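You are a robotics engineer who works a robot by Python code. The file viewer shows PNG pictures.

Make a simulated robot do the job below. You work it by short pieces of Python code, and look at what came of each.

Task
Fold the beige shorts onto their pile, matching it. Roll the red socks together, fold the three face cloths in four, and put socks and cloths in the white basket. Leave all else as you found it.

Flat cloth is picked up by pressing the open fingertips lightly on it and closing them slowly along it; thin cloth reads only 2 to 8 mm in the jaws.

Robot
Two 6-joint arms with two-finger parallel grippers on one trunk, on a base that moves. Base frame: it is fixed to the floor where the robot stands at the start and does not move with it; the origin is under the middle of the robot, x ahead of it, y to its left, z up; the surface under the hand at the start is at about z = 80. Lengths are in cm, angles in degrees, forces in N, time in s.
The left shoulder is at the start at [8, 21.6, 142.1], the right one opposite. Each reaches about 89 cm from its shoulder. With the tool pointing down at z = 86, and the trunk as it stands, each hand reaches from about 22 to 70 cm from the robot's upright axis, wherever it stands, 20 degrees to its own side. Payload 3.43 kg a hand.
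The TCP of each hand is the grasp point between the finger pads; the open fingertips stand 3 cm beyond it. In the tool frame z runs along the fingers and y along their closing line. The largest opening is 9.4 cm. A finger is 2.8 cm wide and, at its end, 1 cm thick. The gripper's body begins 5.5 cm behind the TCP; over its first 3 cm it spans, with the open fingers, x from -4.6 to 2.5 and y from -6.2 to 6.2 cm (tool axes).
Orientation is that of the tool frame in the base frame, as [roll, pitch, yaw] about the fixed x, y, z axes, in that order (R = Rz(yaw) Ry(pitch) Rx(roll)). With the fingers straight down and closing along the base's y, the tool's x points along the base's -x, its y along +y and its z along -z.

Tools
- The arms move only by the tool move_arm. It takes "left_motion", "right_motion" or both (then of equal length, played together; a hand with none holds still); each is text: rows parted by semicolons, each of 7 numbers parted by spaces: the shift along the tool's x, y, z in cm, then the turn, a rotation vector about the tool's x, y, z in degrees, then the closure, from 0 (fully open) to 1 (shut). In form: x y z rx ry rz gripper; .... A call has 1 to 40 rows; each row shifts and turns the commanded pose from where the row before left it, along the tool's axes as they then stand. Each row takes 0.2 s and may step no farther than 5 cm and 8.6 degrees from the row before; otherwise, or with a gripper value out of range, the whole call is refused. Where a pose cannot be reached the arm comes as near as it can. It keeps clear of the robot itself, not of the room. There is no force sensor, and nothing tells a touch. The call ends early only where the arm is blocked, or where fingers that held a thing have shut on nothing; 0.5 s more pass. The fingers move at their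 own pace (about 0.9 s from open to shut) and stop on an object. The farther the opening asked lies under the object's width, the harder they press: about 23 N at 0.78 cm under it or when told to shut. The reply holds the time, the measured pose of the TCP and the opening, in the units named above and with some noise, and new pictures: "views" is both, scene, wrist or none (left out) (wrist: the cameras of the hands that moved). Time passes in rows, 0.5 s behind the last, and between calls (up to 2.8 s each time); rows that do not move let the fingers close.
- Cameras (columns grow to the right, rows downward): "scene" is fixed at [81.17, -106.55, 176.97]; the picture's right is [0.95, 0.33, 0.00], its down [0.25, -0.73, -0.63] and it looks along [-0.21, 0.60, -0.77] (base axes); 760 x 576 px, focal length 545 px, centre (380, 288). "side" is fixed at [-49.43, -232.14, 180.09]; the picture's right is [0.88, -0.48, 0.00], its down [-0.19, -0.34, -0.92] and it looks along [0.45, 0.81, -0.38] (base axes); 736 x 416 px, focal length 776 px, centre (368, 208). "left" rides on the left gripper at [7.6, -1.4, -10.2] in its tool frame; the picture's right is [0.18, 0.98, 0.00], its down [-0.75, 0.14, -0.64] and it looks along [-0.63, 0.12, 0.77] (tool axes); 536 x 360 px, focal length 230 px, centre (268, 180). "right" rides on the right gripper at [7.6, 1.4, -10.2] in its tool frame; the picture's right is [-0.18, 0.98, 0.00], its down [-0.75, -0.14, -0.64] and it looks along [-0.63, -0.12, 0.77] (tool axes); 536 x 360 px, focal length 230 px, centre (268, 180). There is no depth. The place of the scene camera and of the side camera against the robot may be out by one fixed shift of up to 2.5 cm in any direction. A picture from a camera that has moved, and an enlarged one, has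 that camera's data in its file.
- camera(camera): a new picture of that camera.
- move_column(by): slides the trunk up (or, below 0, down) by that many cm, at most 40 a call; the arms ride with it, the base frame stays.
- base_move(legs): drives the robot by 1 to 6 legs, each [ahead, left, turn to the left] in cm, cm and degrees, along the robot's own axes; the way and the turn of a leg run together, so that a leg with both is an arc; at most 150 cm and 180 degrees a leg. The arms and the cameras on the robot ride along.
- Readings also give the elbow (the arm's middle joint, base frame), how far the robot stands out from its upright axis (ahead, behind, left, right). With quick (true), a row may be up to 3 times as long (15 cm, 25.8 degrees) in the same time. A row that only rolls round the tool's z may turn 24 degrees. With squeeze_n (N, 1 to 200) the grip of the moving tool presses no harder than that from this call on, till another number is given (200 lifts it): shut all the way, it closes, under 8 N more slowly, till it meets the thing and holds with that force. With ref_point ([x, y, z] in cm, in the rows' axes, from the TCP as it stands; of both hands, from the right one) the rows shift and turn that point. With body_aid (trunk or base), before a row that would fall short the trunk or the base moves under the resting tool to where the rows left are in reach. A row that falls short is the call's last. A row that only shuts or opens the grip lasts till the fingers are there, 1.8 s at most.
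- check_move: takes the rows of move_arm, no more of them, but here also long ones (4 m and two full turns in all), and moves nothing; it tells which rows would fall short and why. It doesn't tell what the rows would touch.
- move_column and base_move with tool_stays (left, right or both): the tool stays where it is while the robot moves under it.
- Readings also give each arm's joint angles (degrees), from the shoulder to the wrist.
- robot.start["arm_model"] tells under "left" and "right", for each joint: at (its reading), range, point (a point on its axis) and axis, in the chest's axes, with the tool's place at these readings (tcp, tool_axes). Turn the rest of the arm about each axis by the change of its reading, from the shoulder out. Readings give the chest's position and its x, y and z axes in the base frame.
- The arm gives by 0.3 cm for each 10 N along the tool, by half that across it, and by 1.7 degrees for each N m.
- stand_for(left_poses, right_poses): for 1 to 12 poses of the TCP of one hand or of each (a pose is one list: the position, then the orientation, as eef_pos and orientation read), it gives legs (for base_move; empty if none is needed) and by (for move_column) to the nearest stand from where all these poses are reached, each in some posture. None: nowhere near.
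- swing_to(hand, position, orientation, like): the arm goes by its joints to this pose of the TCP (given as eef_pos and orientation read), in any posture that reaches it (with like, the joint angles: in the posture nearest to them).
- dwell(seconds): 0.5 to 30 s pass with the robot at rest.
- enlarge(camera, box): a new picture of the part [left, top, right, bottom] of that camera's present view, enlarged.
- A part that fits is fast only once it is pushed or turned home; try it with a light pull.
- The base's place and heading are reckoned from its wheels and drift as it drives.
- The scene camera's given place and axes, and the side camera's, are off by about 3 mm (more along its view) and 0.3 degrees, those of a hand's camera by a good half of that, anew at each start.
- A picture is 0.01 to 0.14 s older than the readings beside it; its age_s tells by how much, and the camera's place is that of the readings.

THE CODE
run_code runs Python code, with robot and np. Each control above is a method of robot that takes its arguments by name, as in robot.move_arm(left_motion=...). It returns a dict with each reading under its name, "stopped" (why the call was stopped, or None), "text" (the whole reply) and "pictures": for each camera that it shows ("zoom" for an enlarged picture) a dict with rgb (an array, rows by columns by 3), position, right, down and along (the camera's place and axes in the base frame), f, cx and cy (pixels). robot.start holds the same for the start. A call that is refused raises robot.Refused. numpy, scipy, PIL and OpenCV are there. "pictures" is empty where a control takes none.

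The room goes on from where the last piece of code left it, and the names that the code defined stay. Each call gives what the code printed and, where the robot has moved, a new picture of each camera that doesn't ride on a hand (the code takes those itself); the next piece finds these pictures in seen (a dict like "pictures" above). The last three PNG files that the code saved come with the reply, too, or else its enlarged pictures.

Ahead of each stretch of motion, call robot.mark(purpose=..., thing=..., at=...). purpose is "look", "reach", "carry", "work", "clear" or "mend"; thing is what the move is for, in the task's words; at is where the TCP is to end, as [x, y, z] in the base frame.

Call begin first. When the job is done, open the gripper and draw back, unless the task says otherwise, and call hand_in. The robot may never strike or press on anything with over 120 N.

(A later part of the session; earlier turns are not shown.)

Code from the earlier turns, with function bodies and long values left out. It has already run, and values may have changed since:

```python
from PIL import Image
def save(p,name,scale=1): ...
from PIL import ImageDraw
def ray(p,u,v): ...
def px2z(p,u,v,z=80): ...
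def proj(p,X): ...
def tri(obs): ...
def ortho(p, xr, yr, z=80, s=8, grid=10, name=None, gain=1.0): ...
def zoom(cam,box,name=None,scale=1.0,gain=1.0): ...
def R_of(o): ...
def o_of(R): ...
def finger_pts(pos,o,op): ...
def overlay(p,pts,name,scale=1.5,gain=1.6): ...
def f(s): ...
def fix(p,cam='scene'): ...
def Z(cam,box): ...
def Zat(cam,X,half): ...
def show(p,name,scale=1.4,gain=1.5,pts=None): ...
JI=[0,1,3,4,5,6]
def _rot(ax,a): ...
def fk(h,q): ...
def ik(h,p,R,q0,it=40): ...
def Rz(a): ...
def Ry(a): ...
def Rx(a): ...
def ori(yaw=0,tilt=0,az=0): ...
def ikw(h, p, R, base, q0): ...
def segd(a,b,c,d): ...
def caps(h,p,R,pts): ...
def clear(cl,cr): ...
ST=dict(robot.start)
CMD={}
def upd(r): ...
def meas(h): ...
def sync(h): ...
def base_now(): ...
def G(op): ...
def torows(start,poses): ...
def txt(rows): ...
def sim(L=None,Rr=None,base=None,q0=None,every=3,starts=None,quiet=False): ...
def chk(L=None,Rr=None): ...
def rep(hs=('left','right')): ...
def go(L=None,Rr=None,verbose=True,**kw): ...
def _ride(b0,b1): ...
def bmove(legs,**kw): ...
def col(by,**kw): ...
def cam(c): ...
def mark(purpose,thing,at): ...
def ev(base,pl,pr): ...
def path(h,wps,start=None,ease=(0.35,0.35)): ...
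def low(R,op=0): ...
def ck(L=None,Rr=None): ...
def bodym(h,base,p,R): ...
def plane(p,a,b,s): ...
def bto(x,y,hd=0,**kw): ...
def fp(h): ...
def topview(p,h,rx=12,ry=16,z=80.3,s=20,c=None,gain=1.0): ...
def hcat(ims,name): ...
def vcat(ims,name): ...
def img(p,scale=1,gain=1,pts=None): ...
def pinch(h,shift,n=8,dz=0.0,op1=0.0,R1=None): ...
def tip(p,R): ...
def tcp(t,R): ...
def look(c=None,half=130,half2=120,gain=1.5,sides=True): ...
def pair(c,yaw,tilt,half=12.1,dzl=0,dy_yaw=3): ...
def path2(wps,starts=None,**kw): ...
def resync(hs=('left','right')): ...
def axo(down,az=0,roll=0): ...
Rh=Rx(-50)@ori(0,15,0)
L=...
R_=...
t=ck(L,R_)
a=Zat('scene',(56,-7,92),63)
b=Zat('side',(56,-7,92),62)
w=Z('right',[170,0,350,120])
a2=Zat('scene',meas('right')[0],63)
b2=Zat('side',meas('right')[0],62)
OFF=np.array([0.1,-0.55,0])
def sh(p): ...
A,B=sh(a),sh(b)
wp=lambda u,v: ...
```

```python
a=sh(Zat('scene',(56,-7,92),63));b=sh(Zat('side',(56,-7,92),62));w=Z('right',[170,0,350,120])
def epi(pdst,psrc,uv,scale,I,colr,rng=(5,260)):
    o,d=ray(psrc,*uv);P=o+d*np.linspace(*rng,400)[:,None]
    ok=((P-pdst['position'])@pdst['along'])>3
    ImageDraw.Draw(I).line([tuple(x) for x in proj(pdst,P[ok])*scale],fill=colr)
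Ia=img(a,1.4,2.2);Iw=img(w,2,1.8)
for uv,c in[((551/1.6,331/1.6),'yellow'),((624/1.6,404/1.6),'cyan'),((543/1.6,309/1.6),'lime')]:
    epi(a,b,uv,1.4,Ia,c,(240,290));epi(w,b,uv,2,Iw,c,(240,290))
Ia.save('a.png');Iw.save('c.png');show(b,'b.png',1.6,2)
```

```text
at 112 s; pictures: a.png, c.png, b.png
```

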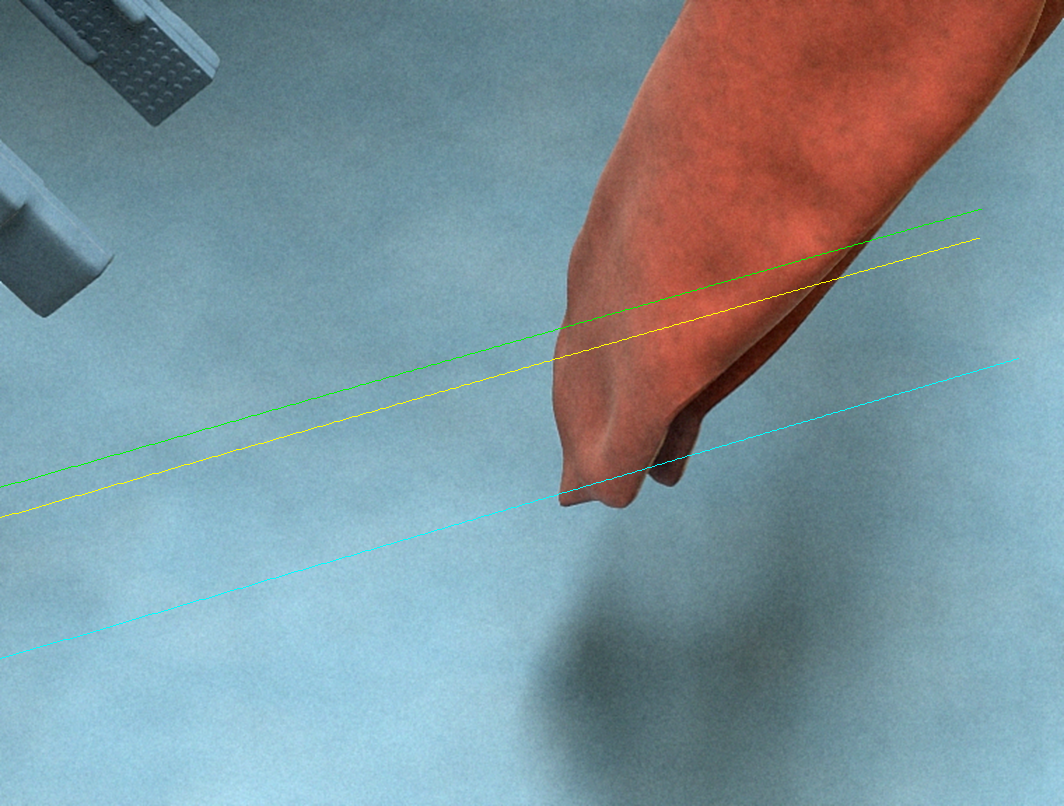

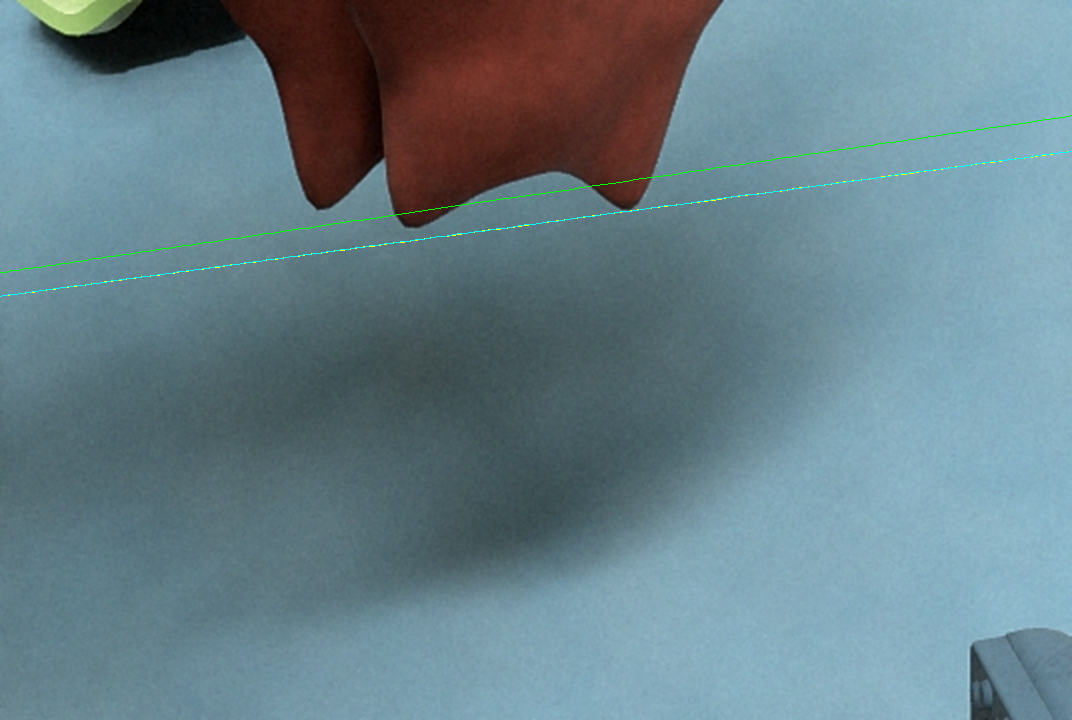

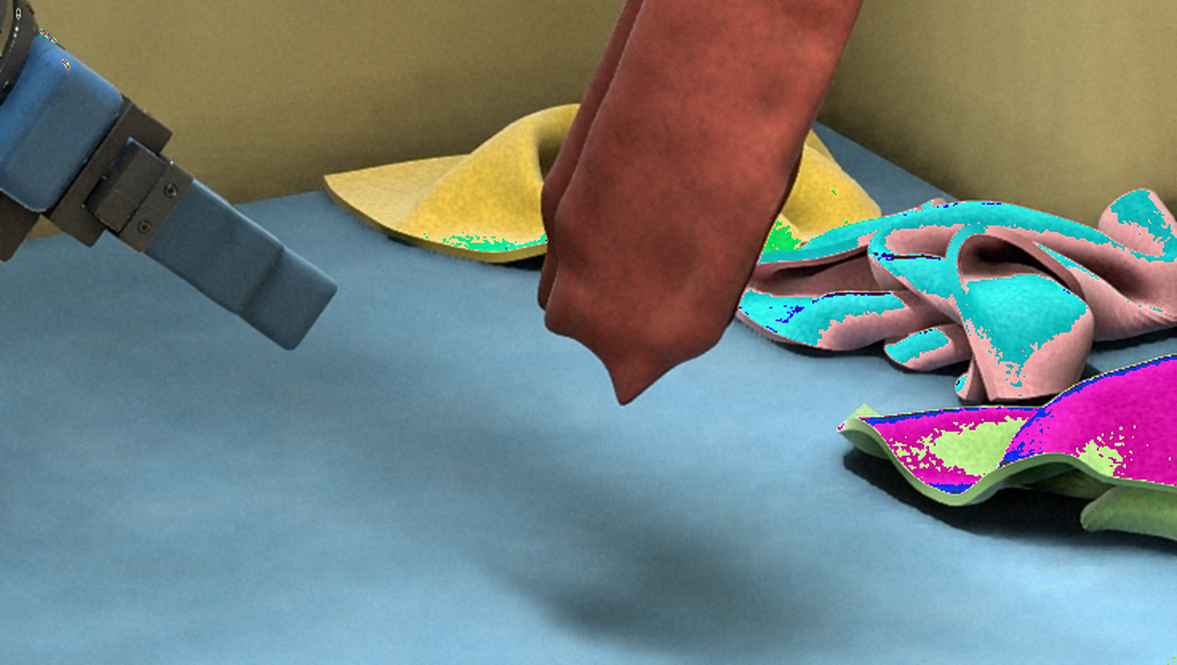

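```python
def show(p,name,scale=1.4,gain=1.5,pts=None): img(p,scale,gain,pts).save(name)
PT={}
for nm,o in[('ih',[(a,555/1.4,372/1.4),(b,551/1.6,331/1.6),(w,413/2,226/2)]),('hh',[(a,565/1.4,504/1.4),(b,624/1.6,404/1.6),(w,628/2,208/2)]),
  ('Bih',[(b,543/1.6,309/1.6),(w,320/2,208/2)]),('hs',[(a,620/1.4,506/1.4),(b,715/1.6,345/1.6)]),('Bhs',[(a,670/1.4,486/1.4),(b,712/1.6,325/1.6)]),('is',[(a,570/1.4,265/1.4),(b,556/1.6,215/1.6)])]:
    X,res=tri(o);PT[nm]=X;print(nm,X.round(1),np.round(res,2))
wd=PT['hs']-PT['is'];print('width',np.linalg.norm(wd),wd/np.linalg.norm(wd))
a3=sh(Zat('scene',(57,-7,105),130));b3=sh(Zat('side',(57,-7,105),130))
print('heel',tri([(a3,778/1.4,370/1.4),(b3,685/1.5,250/1.5)]),'instep',tri([(a3,598/1.4,320/1.4),(b3,592/1.5,255/1.5)]))
```

```text
ih [55.8 -5.2 91.6] [0.17 0.23 0.1 ]
hh [57.1 -8.5 89.6] [0.24 0.22 0.17]
Bih [55.9 -4.  92.2] [0.12 0.12]
hs [ 59.4 -10.9  92.2] [0.11 0.11]
Bhs [60.3 -9.2 92.1] [0.34 0.34]
is [56.  -5.3 95.7] [0.34 0.34]
width 7.4373008365327 [ 0.449828   -0.75183086 -0.48208415]
heel (array([ 69.55133666,  -5.9222586 , 108.50718697]), [np.float64(0.30638070613645424), np.float64(0.30638070613647184)]) instep (array([ 60.26428797,  -7.4921538 , 110.02345679]), [np.float64(0.665372929516196), np.float64(0.6653729295161728)])
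at 112 s; pictures: 274_zoom.png, 275_zoom.png
```

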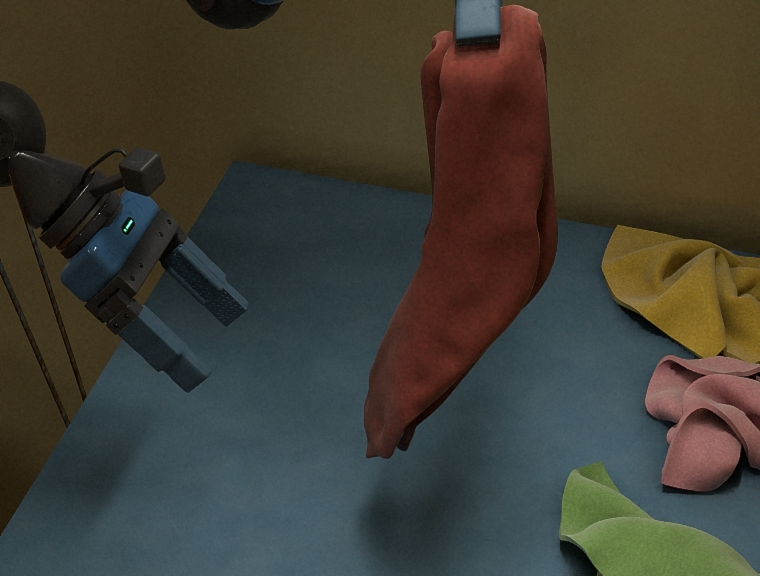

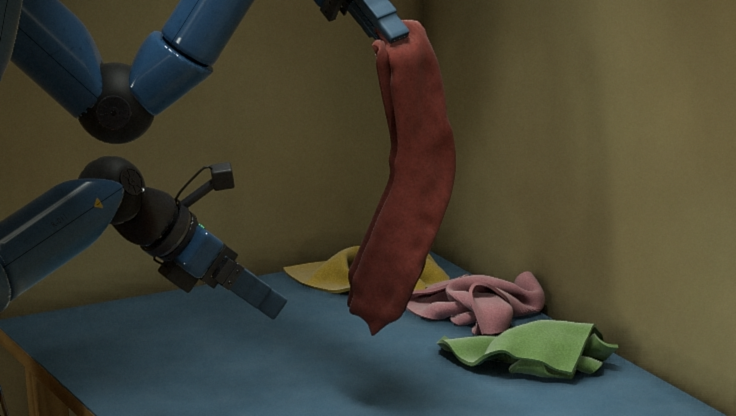

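```python
Rh2=Rz(38)@Rh
c=np.array([58.5,-10.8,92.6]);Rw=axo(29,-15,-180)
L=path('left',[(tcp((62,-7,124),Rh2),Rh2,None,10)])
R_=path('right',[(c-9.5*Rw[:,2],Rw,G(7),10)])
sim(L,R_,every=4);t=ck(L,R_);print(t)
if 'every row' in t:
    mark('reach','red socks',R_[-1][0])
    go(L,R_)
```

```text
0 |l p[61, -5, 126] q[-23, 35, 111, 33, -101, 55] ez114 dq3 |r p[42, -7, 98] q[-32, -33, 133, -29, -58, -140] ez109 dq3 clr15
 4 |l p[61, -5, 126] q[-29, 33, 117, 17, -99, 67] ez113 dq4 |r p[46, -8, 98] q[-30, -27, 127, -36, -57, -135] ez108 dq2 clr12
 8 |l p[60, -6, 126] q[-35, 32, 119, 0, -99, 78] ez113 dq4 |r p[50, -9, 97] q[-29, -21, 120, -43, -55, -128] ez107 dq2 clr9
 9 |l p[60, -6, 126] q[-37, 32, 119, -5, -99, 81] ez113 dq4 |r p[50, -9, 97] q[-29, -20, 119, -46, -55, -125] ez106 dq3 clr8
left rows 10 max step 0.2 cm 3.8 deg; right rows 10 max step 1.2 cm 1.8 deg; worst ik 0.00, min clearance 7.9
every row is in reach
left at [ 59.88  -5.78 125.89] meas-cmd [-0.14 -0.05  0.03] ang 0.1 open 0.69 q [-37.0, 31.8, 0.0, 118.8, -4.7, -99.0, 80.7]
right at [50.5  -8.71 97.29] meas-cmd [ 0.03 -0.06  0.08] ang 0.4 open 7.03 q [-29.0, -20.4, 0.0, 118.9, -45.3, -55.5, -126.4]
t 115.1 base [5.39, 7.42, -1.7] chest [5.65, 7.27, 141.59]
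at 115 s; pictures: scene, side
```

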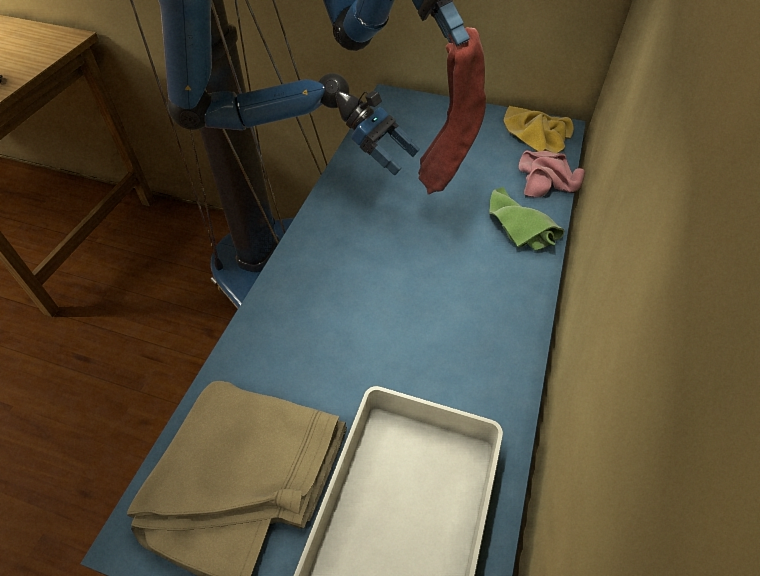

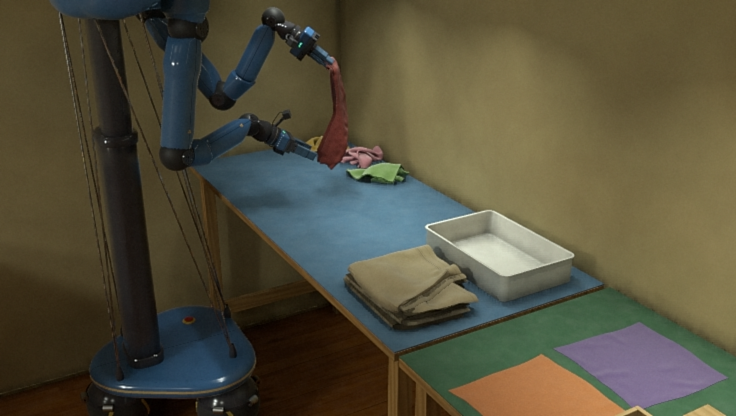

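```python
a=sh(Zat('scene',c,63));b=sh(Zat('side',c,62));w=cam('right')
pts=[c,c+4.3*Rw[:,2],c-4.3*Rw[:,2]]
show(a,'a.png',1.4,2.2,pts);show(b,'b.png',1.6,2,pts);show(w,'c.png',2,1.6,pts)
```

```text
at 115 s; pictures: a.png, b.png, c.png
```

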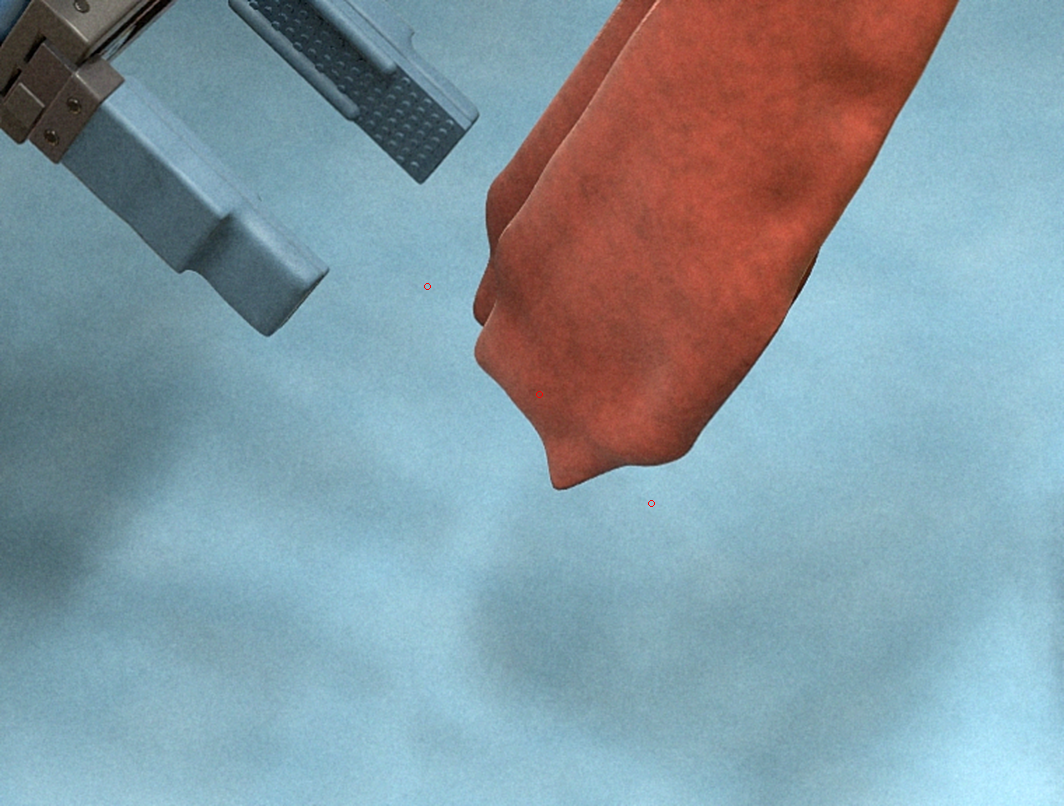

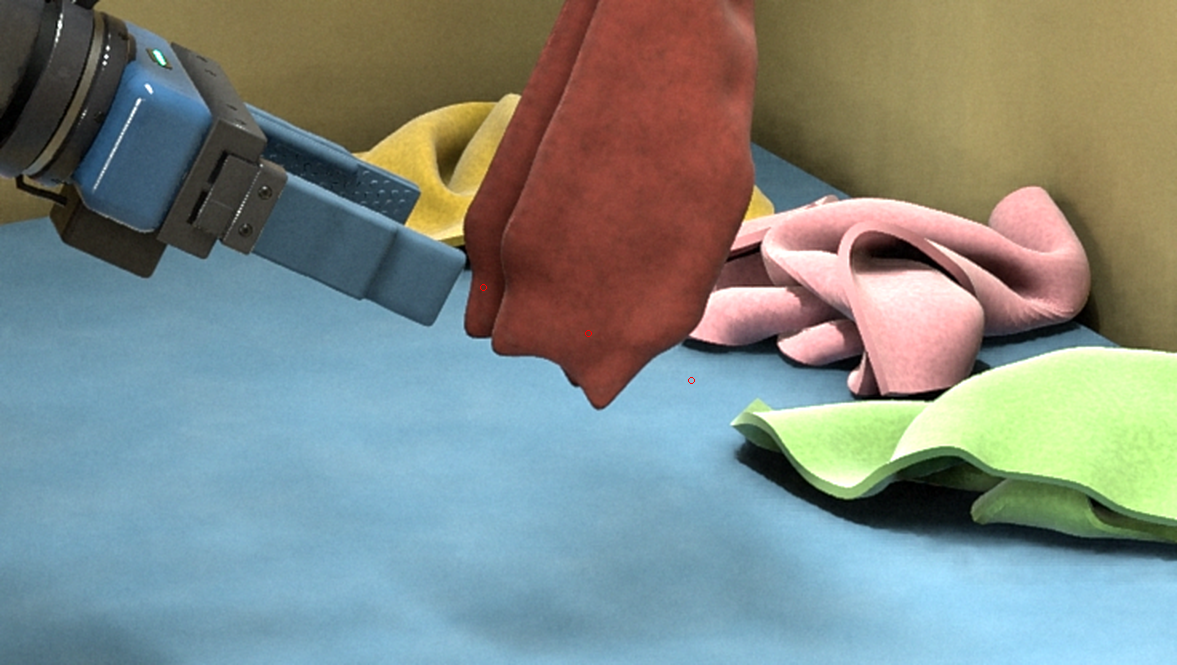

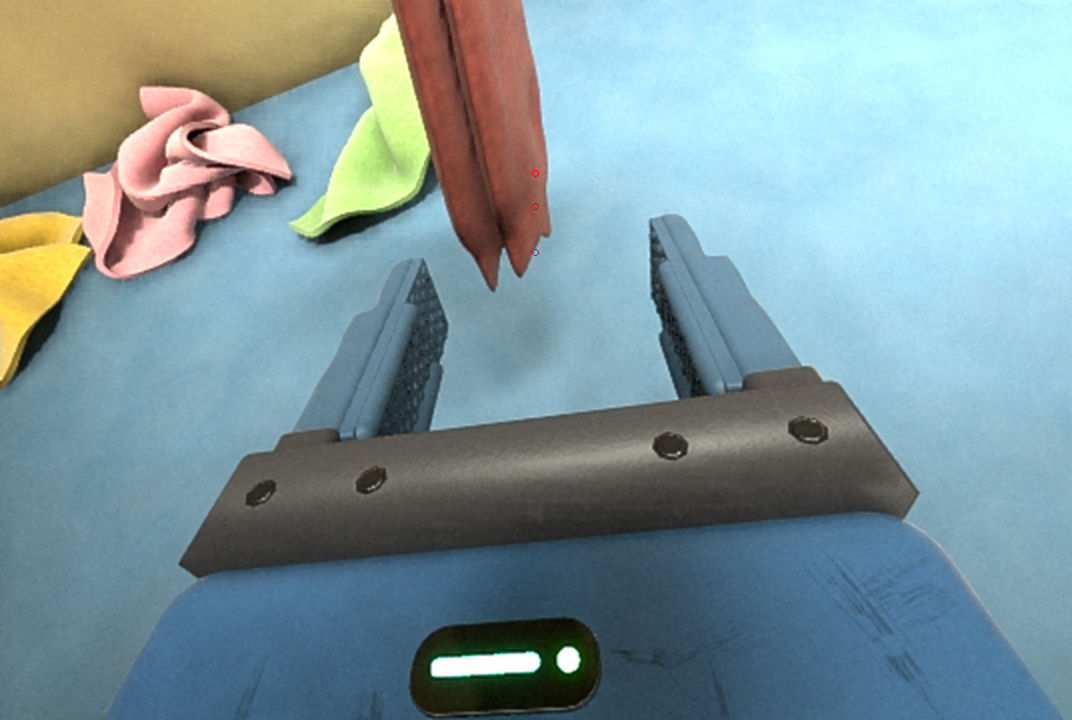

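```python
for nm,o in[('ih',[(a,477/1.4,355/1.4),(b,497/1.6,352/1.6),(w,521/2,276/2)]),('hh',[(a,558/1.4,488/1.4),(b,600/1.6,408/1.6),(w,549/2,236/2)]),('hs',[(a,688/1.4,452/1.4),(b,688/1.6,335/1.6)]),('is',[(a,500/1.4,240/1.4),(b,503/1.6,238/1.6)]),('Bih',[(a,474/1.4,315/1.4),(b,467/1.6,333/1.6),(w,494/2,290/2)]),('Bis',[(a,488/1.4,195/1.4),(b,466/1.6,215/1.6)])]:
    X,res=tri(o);print(nm,X.round(1),np.round(res,2),'in tool axes',(Rw.T@(X-c)).round(1))
```

```text
ih [56.  -8.9 91.8] [0.2  0.22 0.15] in tool axes [-2.1 -1.2 -2.2]
hh [ 59.  -11.   89.7] [0.26 0.22 0.17] in tool axes [-2.3  0.1  1.9]
hs [ 62.7 -10.6  91.7] [0.1 0.1] in tool axes [ 1.1 -1.3  4. ]
is [56.4 -8.4 95.8] [0.11 0.11] in tool axes [ 1.5 -1.8 -3.8]
Bih [55.5 -7.6 92.2] [0.18 0.29 0.18] in tool axes [-2.1 -2.3 -3.1]
Bis [55.6 -7.1 96.3] [0.22 0.22] in tool axes [ 1.4 -2.8 -5. ]
at 115 s; pictures: none, as the robot has not moved
```

```python
tp=c+Rw@np.array([0.1,-1.5,1.0])
R_=path('right',[(tcp(tp,Rw)-4*Rw[:,2],None,G(6.5),3),(tcp(tp,Rw),None,G(5),4),(None,None,1.0,5),(None,None,1.0,1)])
mark('reach','red socks',R_[-1][0])
go(None,R_)
a=sh(Zat('scene',c+[0,0,12],130));b=sh(Zat('side',c+[0,0,12],110));w=cam('right')
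show(a,'a.png',1.4,2.0);show(b,'b.png',1.6,1.8);show(w,'c.png',2,1.6)
```

```text
right at [57.25 -9.06 93.66] meas-cmd [ 0.   -0.15  0.  ] ang 0.2 open 0.8 q [-22.2, -10.8, 0.0, 104.5, -43.5, -47.3, -128.1]
t 118.7 base [5.39, 7.42, -1.7] chest [5.65, 7.25, 141.59]
at 119 s; pictures: scene, side, a.png, b.png, c.png
```

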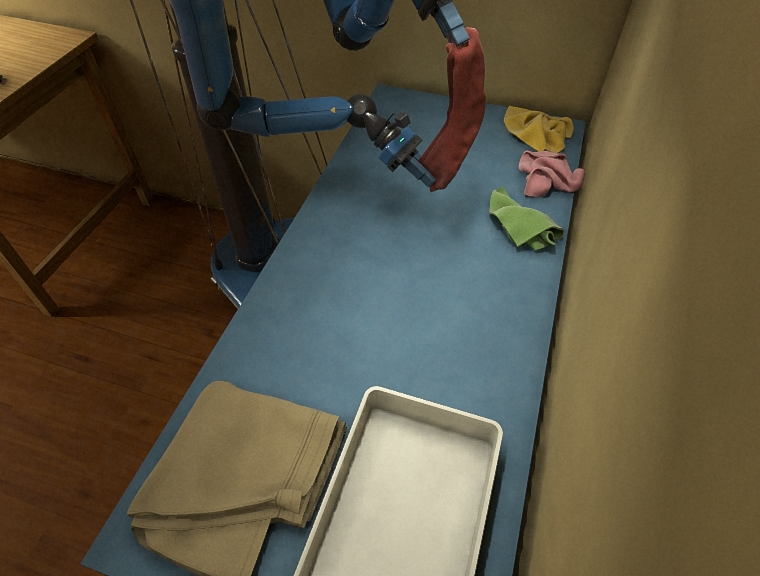

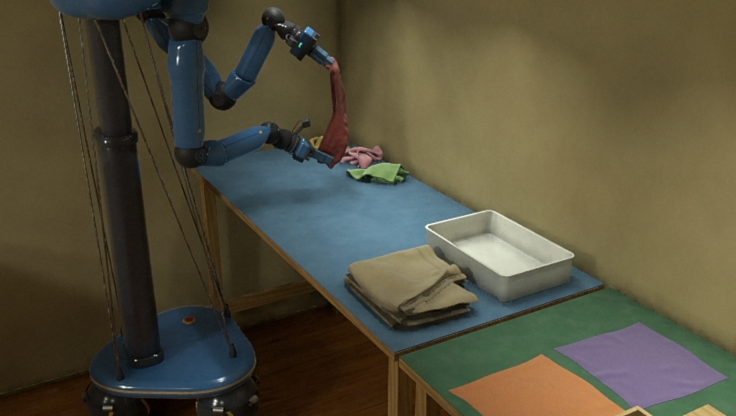

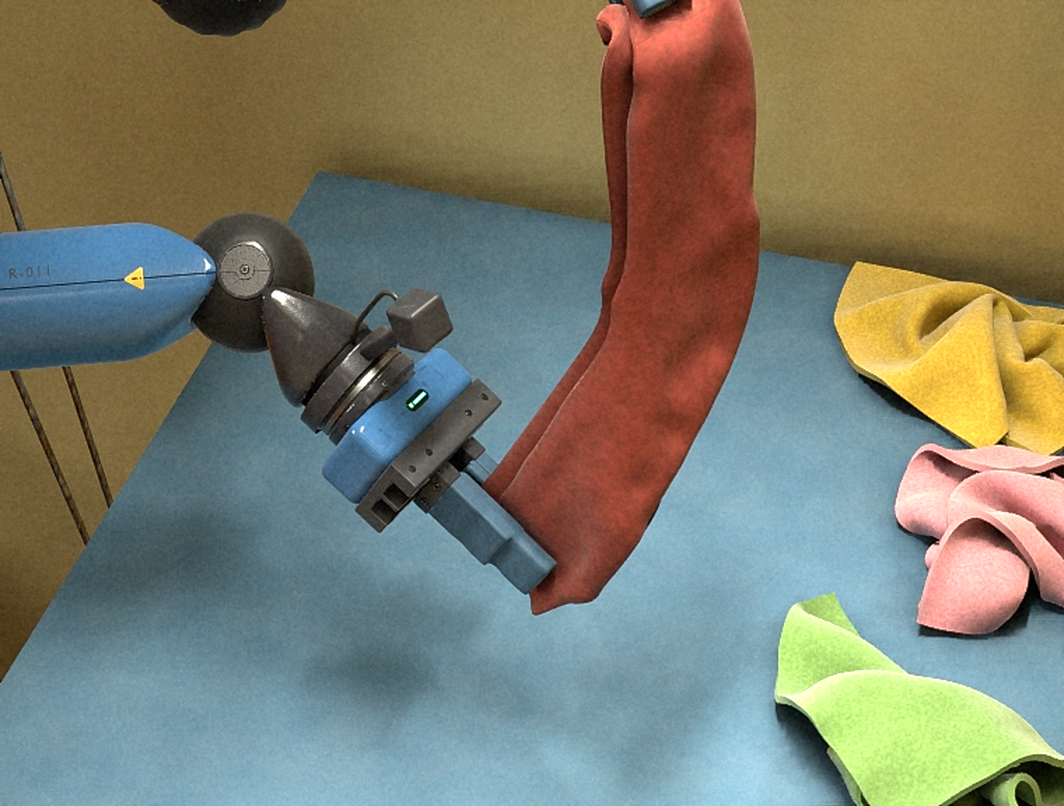

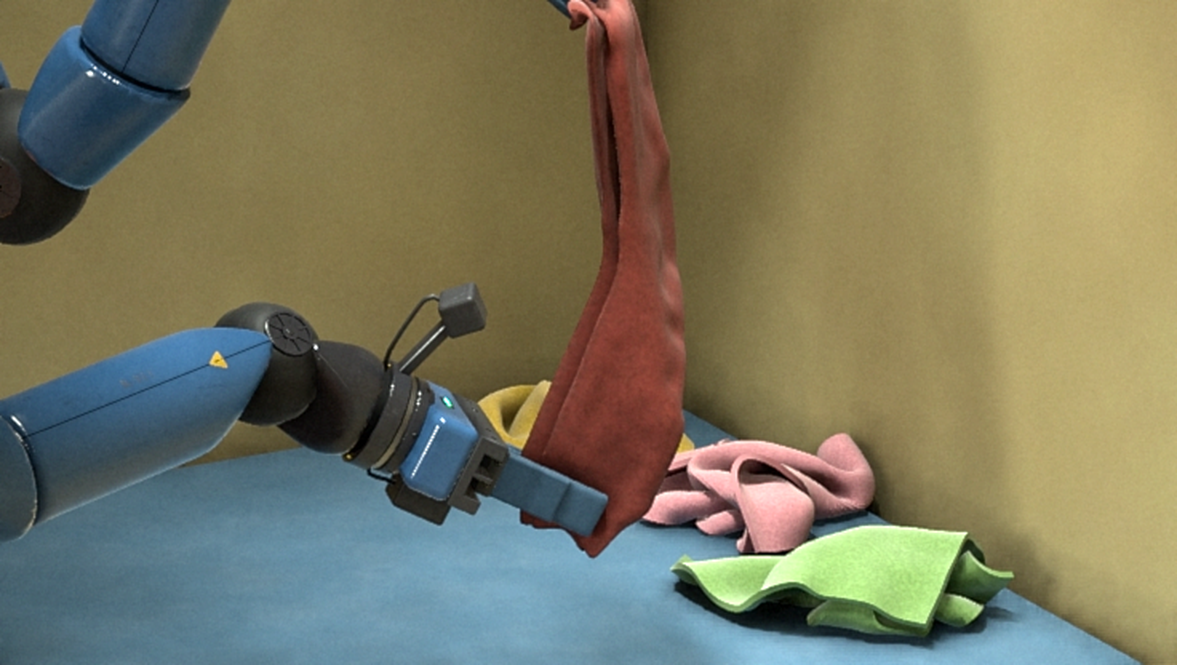

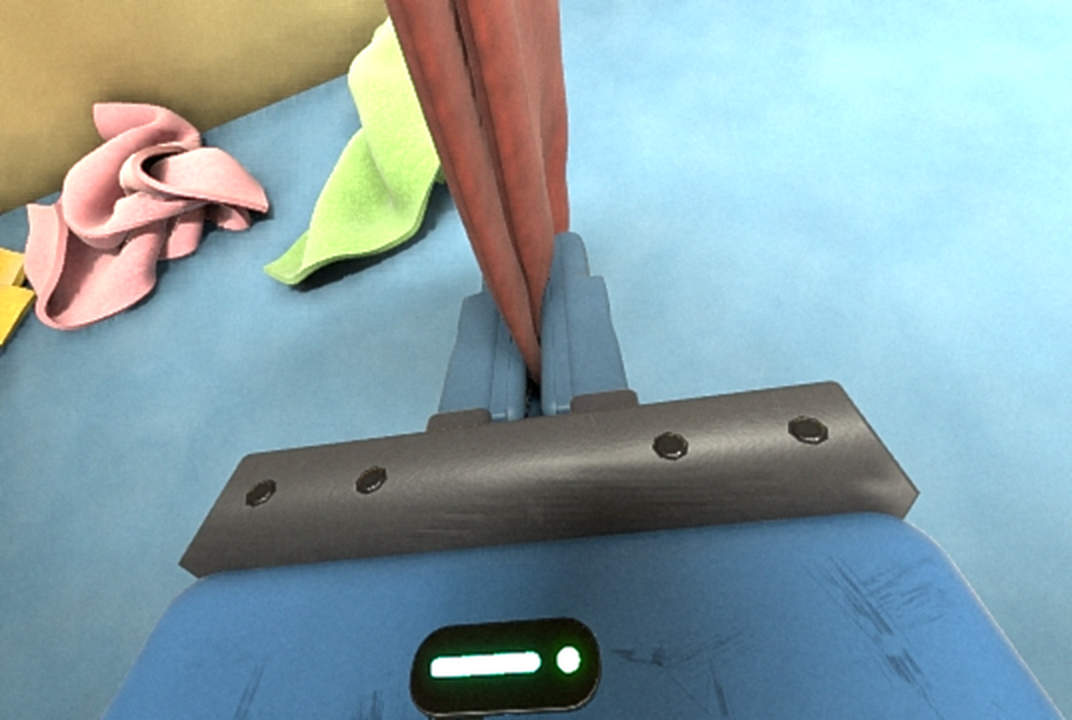

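```python
def frame(dn,az):
    A=axo(dn,az,0);a_=A[:,2];u=-A[:,0];l=np.cross(u,a_);return a_,u,l
def wposes(P):
    Cw=np.array(P[:3]);dn,az,roll,d,s,psi,ly,ll,lt=P[3:]
    a_,u,l=frame(dn,az);R=axo(dn,az,roll)
    RL=Rz(ly)@Rx(-ll)@ori(0,lt,0)
    t=Cw+d*(np.cos(np.radians(psi))*u+np.sin(np.radians(psi))*l)+s*a_
    return (tcp(t,RL),RL),(Cw-1.7*a_,R)
a_,u,l=frame(29,-15);Cw0=CMD['right'][0]+1.7*a_;D=tip(*CMD['left'][:2])-Cw0
W0=np.r_[Cw0,29,-15,-180,np.hypot(D@u,D@l),D@a_,np.degrees(np.arctan2(D@l,D@u)),38,50,15];print(W0.round(1),l)
def wpath(keys,W,gl=1.0):
    T=[0];V=[W]
    for k,n in keys: T.append(T[-1]+n);V.append(np.array(k,float))
    t=np.arange(1,T[-1]+1);V=np.array(V);X=np.stack([np.interp(t,T,V[:,i]) for i in range(V.shape[1])],1)
    PP=[wposes(x) for x in X]
    return [(*p[0],gl) for p in PP],[(*p[1],1.0) for p in PP]
b=base_now()
for C,dn,az in[((58,-18,100),18,10),((58,-15,100),18,15),((58,-12,100),15,20),((58,-18,98),15,10),((58,-20,100),20,5),((56,-15,98),15,15)]:
    a_,u,l=frame(dn,az);q,e,pts=ikw('right',np.array(C)-1.7*a_,axo(dn,az,0),b,[0,-15,0,110,20,-30,0])
    Rl=Rz(az)@Rx(-45)@ori(0);q2,e2,_=ikw('left',tcp(np.array(C)+3.2*a_+2.5*Rl[:,2],Rl),Rl,b,ST['left_joint angles'])
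    print(C,dn,az,np.round(q[JI]),'max roll',round(172-q[6]),'| L',np.round(q2[JI]),round(e2,1))
```

```text
[  58.7   -9.3   92.8   29.   -15.  -180.    28.7  -12.8    6.2   38.
   50.    15. ] [ 2.58819045e-01  9.65925826e-01 -1.38777878e-17]
(58, -18, 100) 18 10 [ 15. -16. 115.  44. -37. -47.] max roll 219 | L [-34.  32.  67.  33. -67.  41.] 0.0
(58, -15, 100) 18 15 [ 12. -16. 115.  47. -39. -49.] max roll 221 | L [-32.  27.  75.  30. -68.  46.] 0.0
(58, -12, 100) 15 20 [  9. -16. 113.  55. -37. -57.] max roll 229 | L [-30.  22.  83.  28. -69.  50.] 0.0
(58, -18, 98) 15 10 [ 15. -17. 110.  55. -32. -58.] max roll 230 | L [-34.  32.  63.  33. -64.  39.] 0.0
(58, -20, 100) 20 5 [ 15. -16. 116.  36. -37. -38.] max roll 210 | L [-35.  36.  59.  35. -66.  35.] 0.0
(56, -15, 98) 15 15 [ 13. -20. 112.  59. -34. -63.] max roll 235 | L [-33.  24.  77.  30. -66.  46.] 0.0
at 119 s; pictures: none, as the robot has not moved
```

```python
W1=[58.3,-10.5,94,25,-8,-105,28.0,-9,7,22,50,10]
W2=[58,-11.5,95,22,-2,-20,25.0,-6.5,8,10,50,5]
L,R_=wpath([(W1,10),(W2,11)],W0)
sim(L,R_,every=5);t=ck(L,R_);print(t)
def socklook(c):
    a=sh(Zat('scene',c,110));b=sh(Zat('side',c,90));w=cam('right');w2=cam('left')
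    show(a,'a.png',1.3,2.0);show(b,'b.png',1.5,1.8);hcat([img(w2,1.3,1.4),img(w,1.3,1.6)],'c.png')
    return a,b
if 'every row' in t:
    mark('work','red socks',R_[-1][0])
    go(L,R_);socklook((60,-10,105));
```

```text
0 |l p[60, -6, 126] q[-36, 32, 118, -2, -99, 79] ez113 dq3 |r p[57, -9, 94] q[-22, -11, 105, -44, -46, -121] ez105 dq7 clr11
 5 |l p[61, -6, 125] q[-31, 32, 117, 10, -98, 73] ez113 dq2 |r p[57, -10, 94] q[-19, -13, 106, -41, -40, -88] ez105 dq6 clr14
10 |l p[61, -6, 125] q[-27, 33, 114, 21, -99, 67] ez113 dq2 |r p[57, -10, 95] q[-16, -15, 108, -37, -35, -56] ez106 dq7 clr16
15 |l p[61, -6, 123] q[-25, 33, 111, 29, -99, 62] ez113 dq1 |r p[57, -11, 95] q[-13, -16, 108, -31, -30, -24] ez106 dq6 clr18
20 |l p[61, -6, 122] q[-23, 33, 107, 36, -100, 57] ez113 dq1 |r p[56, -11, 96] q[-10, -17, 109, -23, -26, 5] ez106 dq6 clr18
left rows 21 max step 0.2 cm 2.0 deg; right rows 21 max step 0.2 cm 7.5 deg; worst ik 0.01, min clearance 11.3
every row is in reach
left at [ 60.73  -5.98 122.28] meas-cmd [ 0.02 -0.05 -0.03] ang 0.2 open 0.69 q [-23.2, 33.4, 0.0, 106.8, 35.6, -99.6, 56.7]
right at [ 56.47 -11.58  95.66] meas-cmd [ 0.05 -0.14  0.02] ang 0.2 open 0.8 q [-10.0, -17.2, 0.0, 109.3, -21.8, -26.1, 3.7]
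t 123.4 base [5.39, 7.42, -1.7] chest [5.68, 7.26, 141.59]
at 124 s; pictures: scene, side, a.png, b.png, c.png
```

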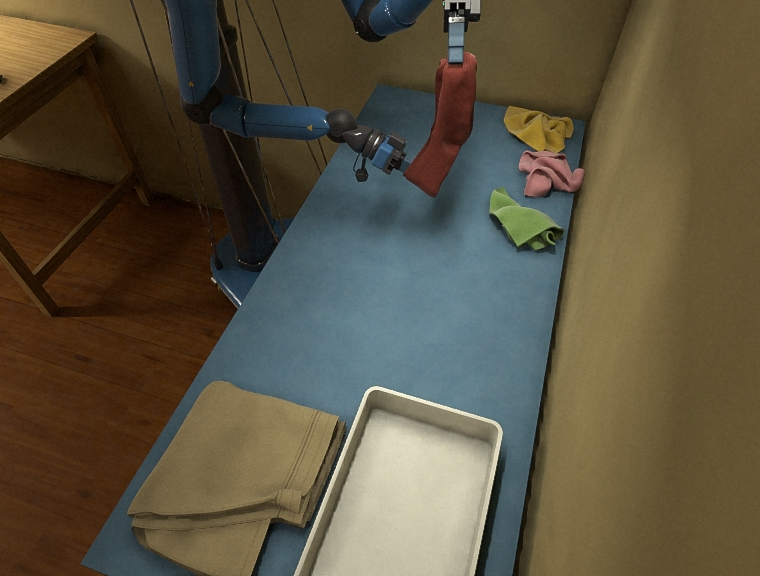

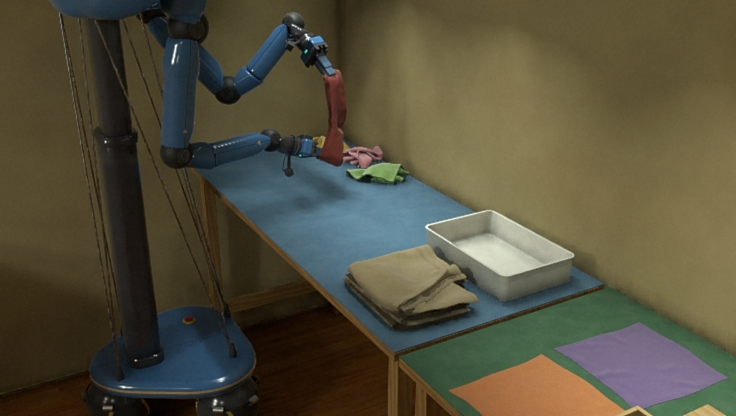

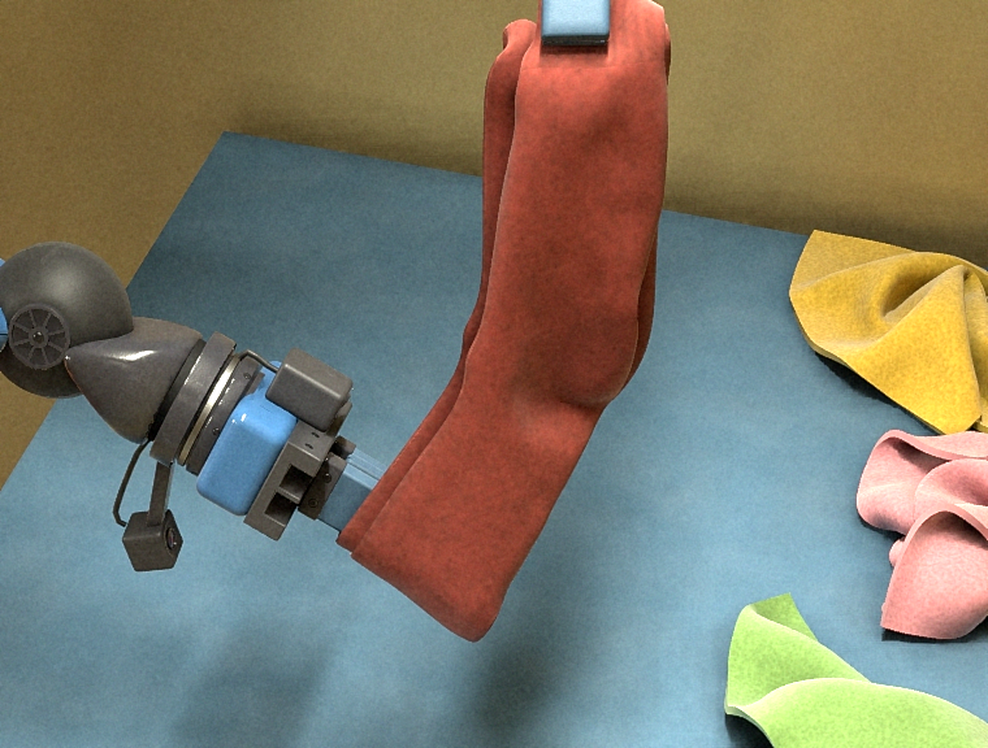

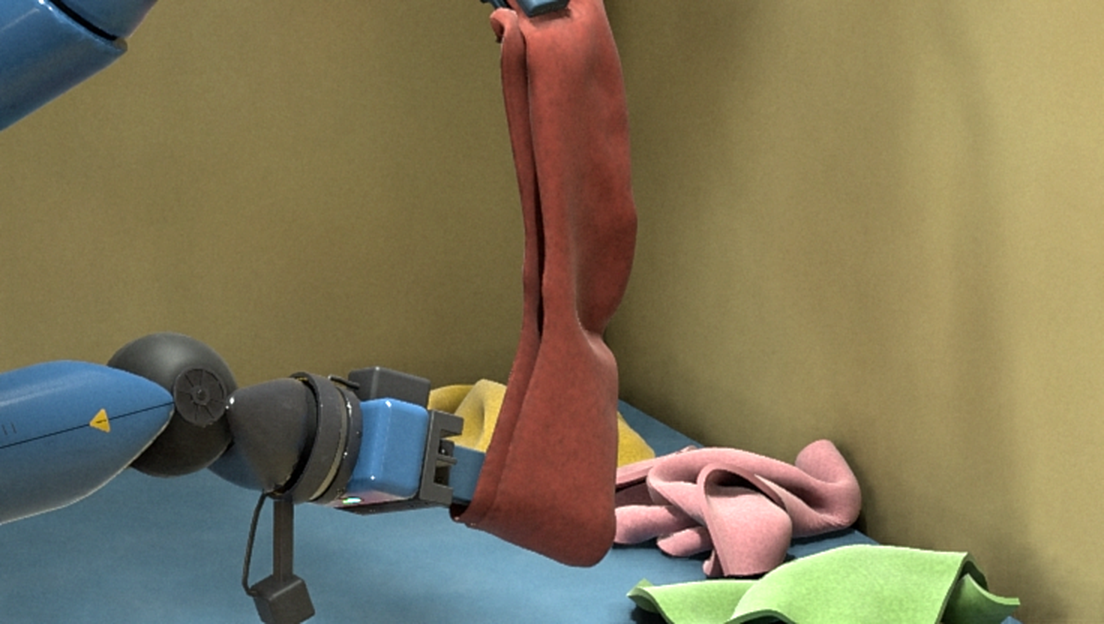

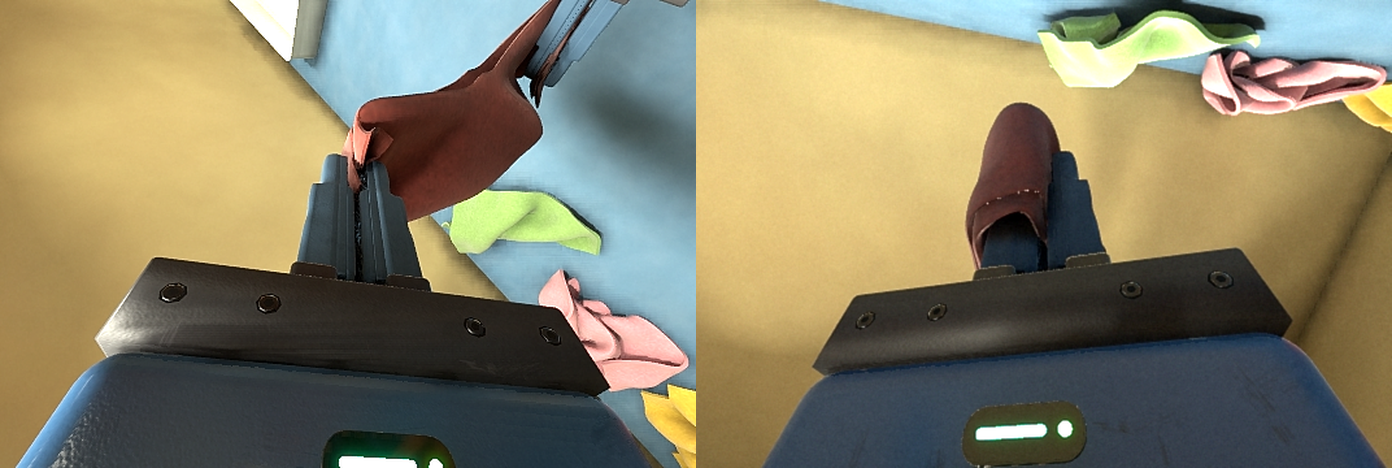

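```python
W3=[57.5,-13,97,18,6,115,18.6,-5.8,28,10,50,3]
L,R_=wpath([(W3,17)],W2)
sim(L,R_,every=5);t=ck(L,R_);print(t)
if 'every row' in t:
    go(L,R_);socklook((60,-10,103));
```

```text
0 |l p[60, -6, 122] q[-23, 33, 108, 36, -100, 57] ez113 dq1 |r p[56, -12, 96] q[-10, -17, 109, -21, -26, 11] ez106 dq7 clr18
 5 |l p[59, -4, 120] q[-21, 29, 111, 37, -100, 56] ez112 dq1 |r p[56, -12, 96] q[-7, -18, 110, -11, -23, 39] ez106 dq5 clr16
10 |l p[57, -3, 119] q[-21, 25, 114, 38, -100, 55] ez110 dq1 |r p[56, -13, 97] q[-4, -19, 111, 3, -22, 65] ez106 dq5 clr12
15 |l p[56, -2, 117] q[-21, 21, 116, 39, -99, 54] ez109 dq1 |r p[56, -13, 97] q[-1, -19, 112, 17, -22, 89] ez106 dq5 clr11
16 |l p[56, -2, 116] q[-21, 20, 116, 39, -99, 53] ez109 dq1 |r p[56, -13, 98] q[0, -19, 112, 20, -22, 94] ez106 dq5 clr10
left rows 17 max step 0.6 cm 0.1 deg; right rows 17 max step 0.2 cm 7.8 deg; worst ik 0.01, min clearance 9.8
every row is in reach
left at [ 55.57  -2.22 116.37] meas-cmd [-0.03 -0.09  0.03] ang 0.4 open 0.69 q [-20.8, 20.6, 0.0, 116.3, 38.5, -99.1, 53.3]
right at [ 55.96 -13.3   97.58] meas-cmd [ 0.07 -0.13  0.05] ang 0.3 open 0.8 q [0.1, -19.0, 0.0, 111.8, 19.4, -22.5, 94.5]
t 130.3 base [5.39, 7.42, -1.7] chest [5.63, 7.26, 141.59]
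at 131 s; pictures: scene, side, a.png, b.png, c.png
```

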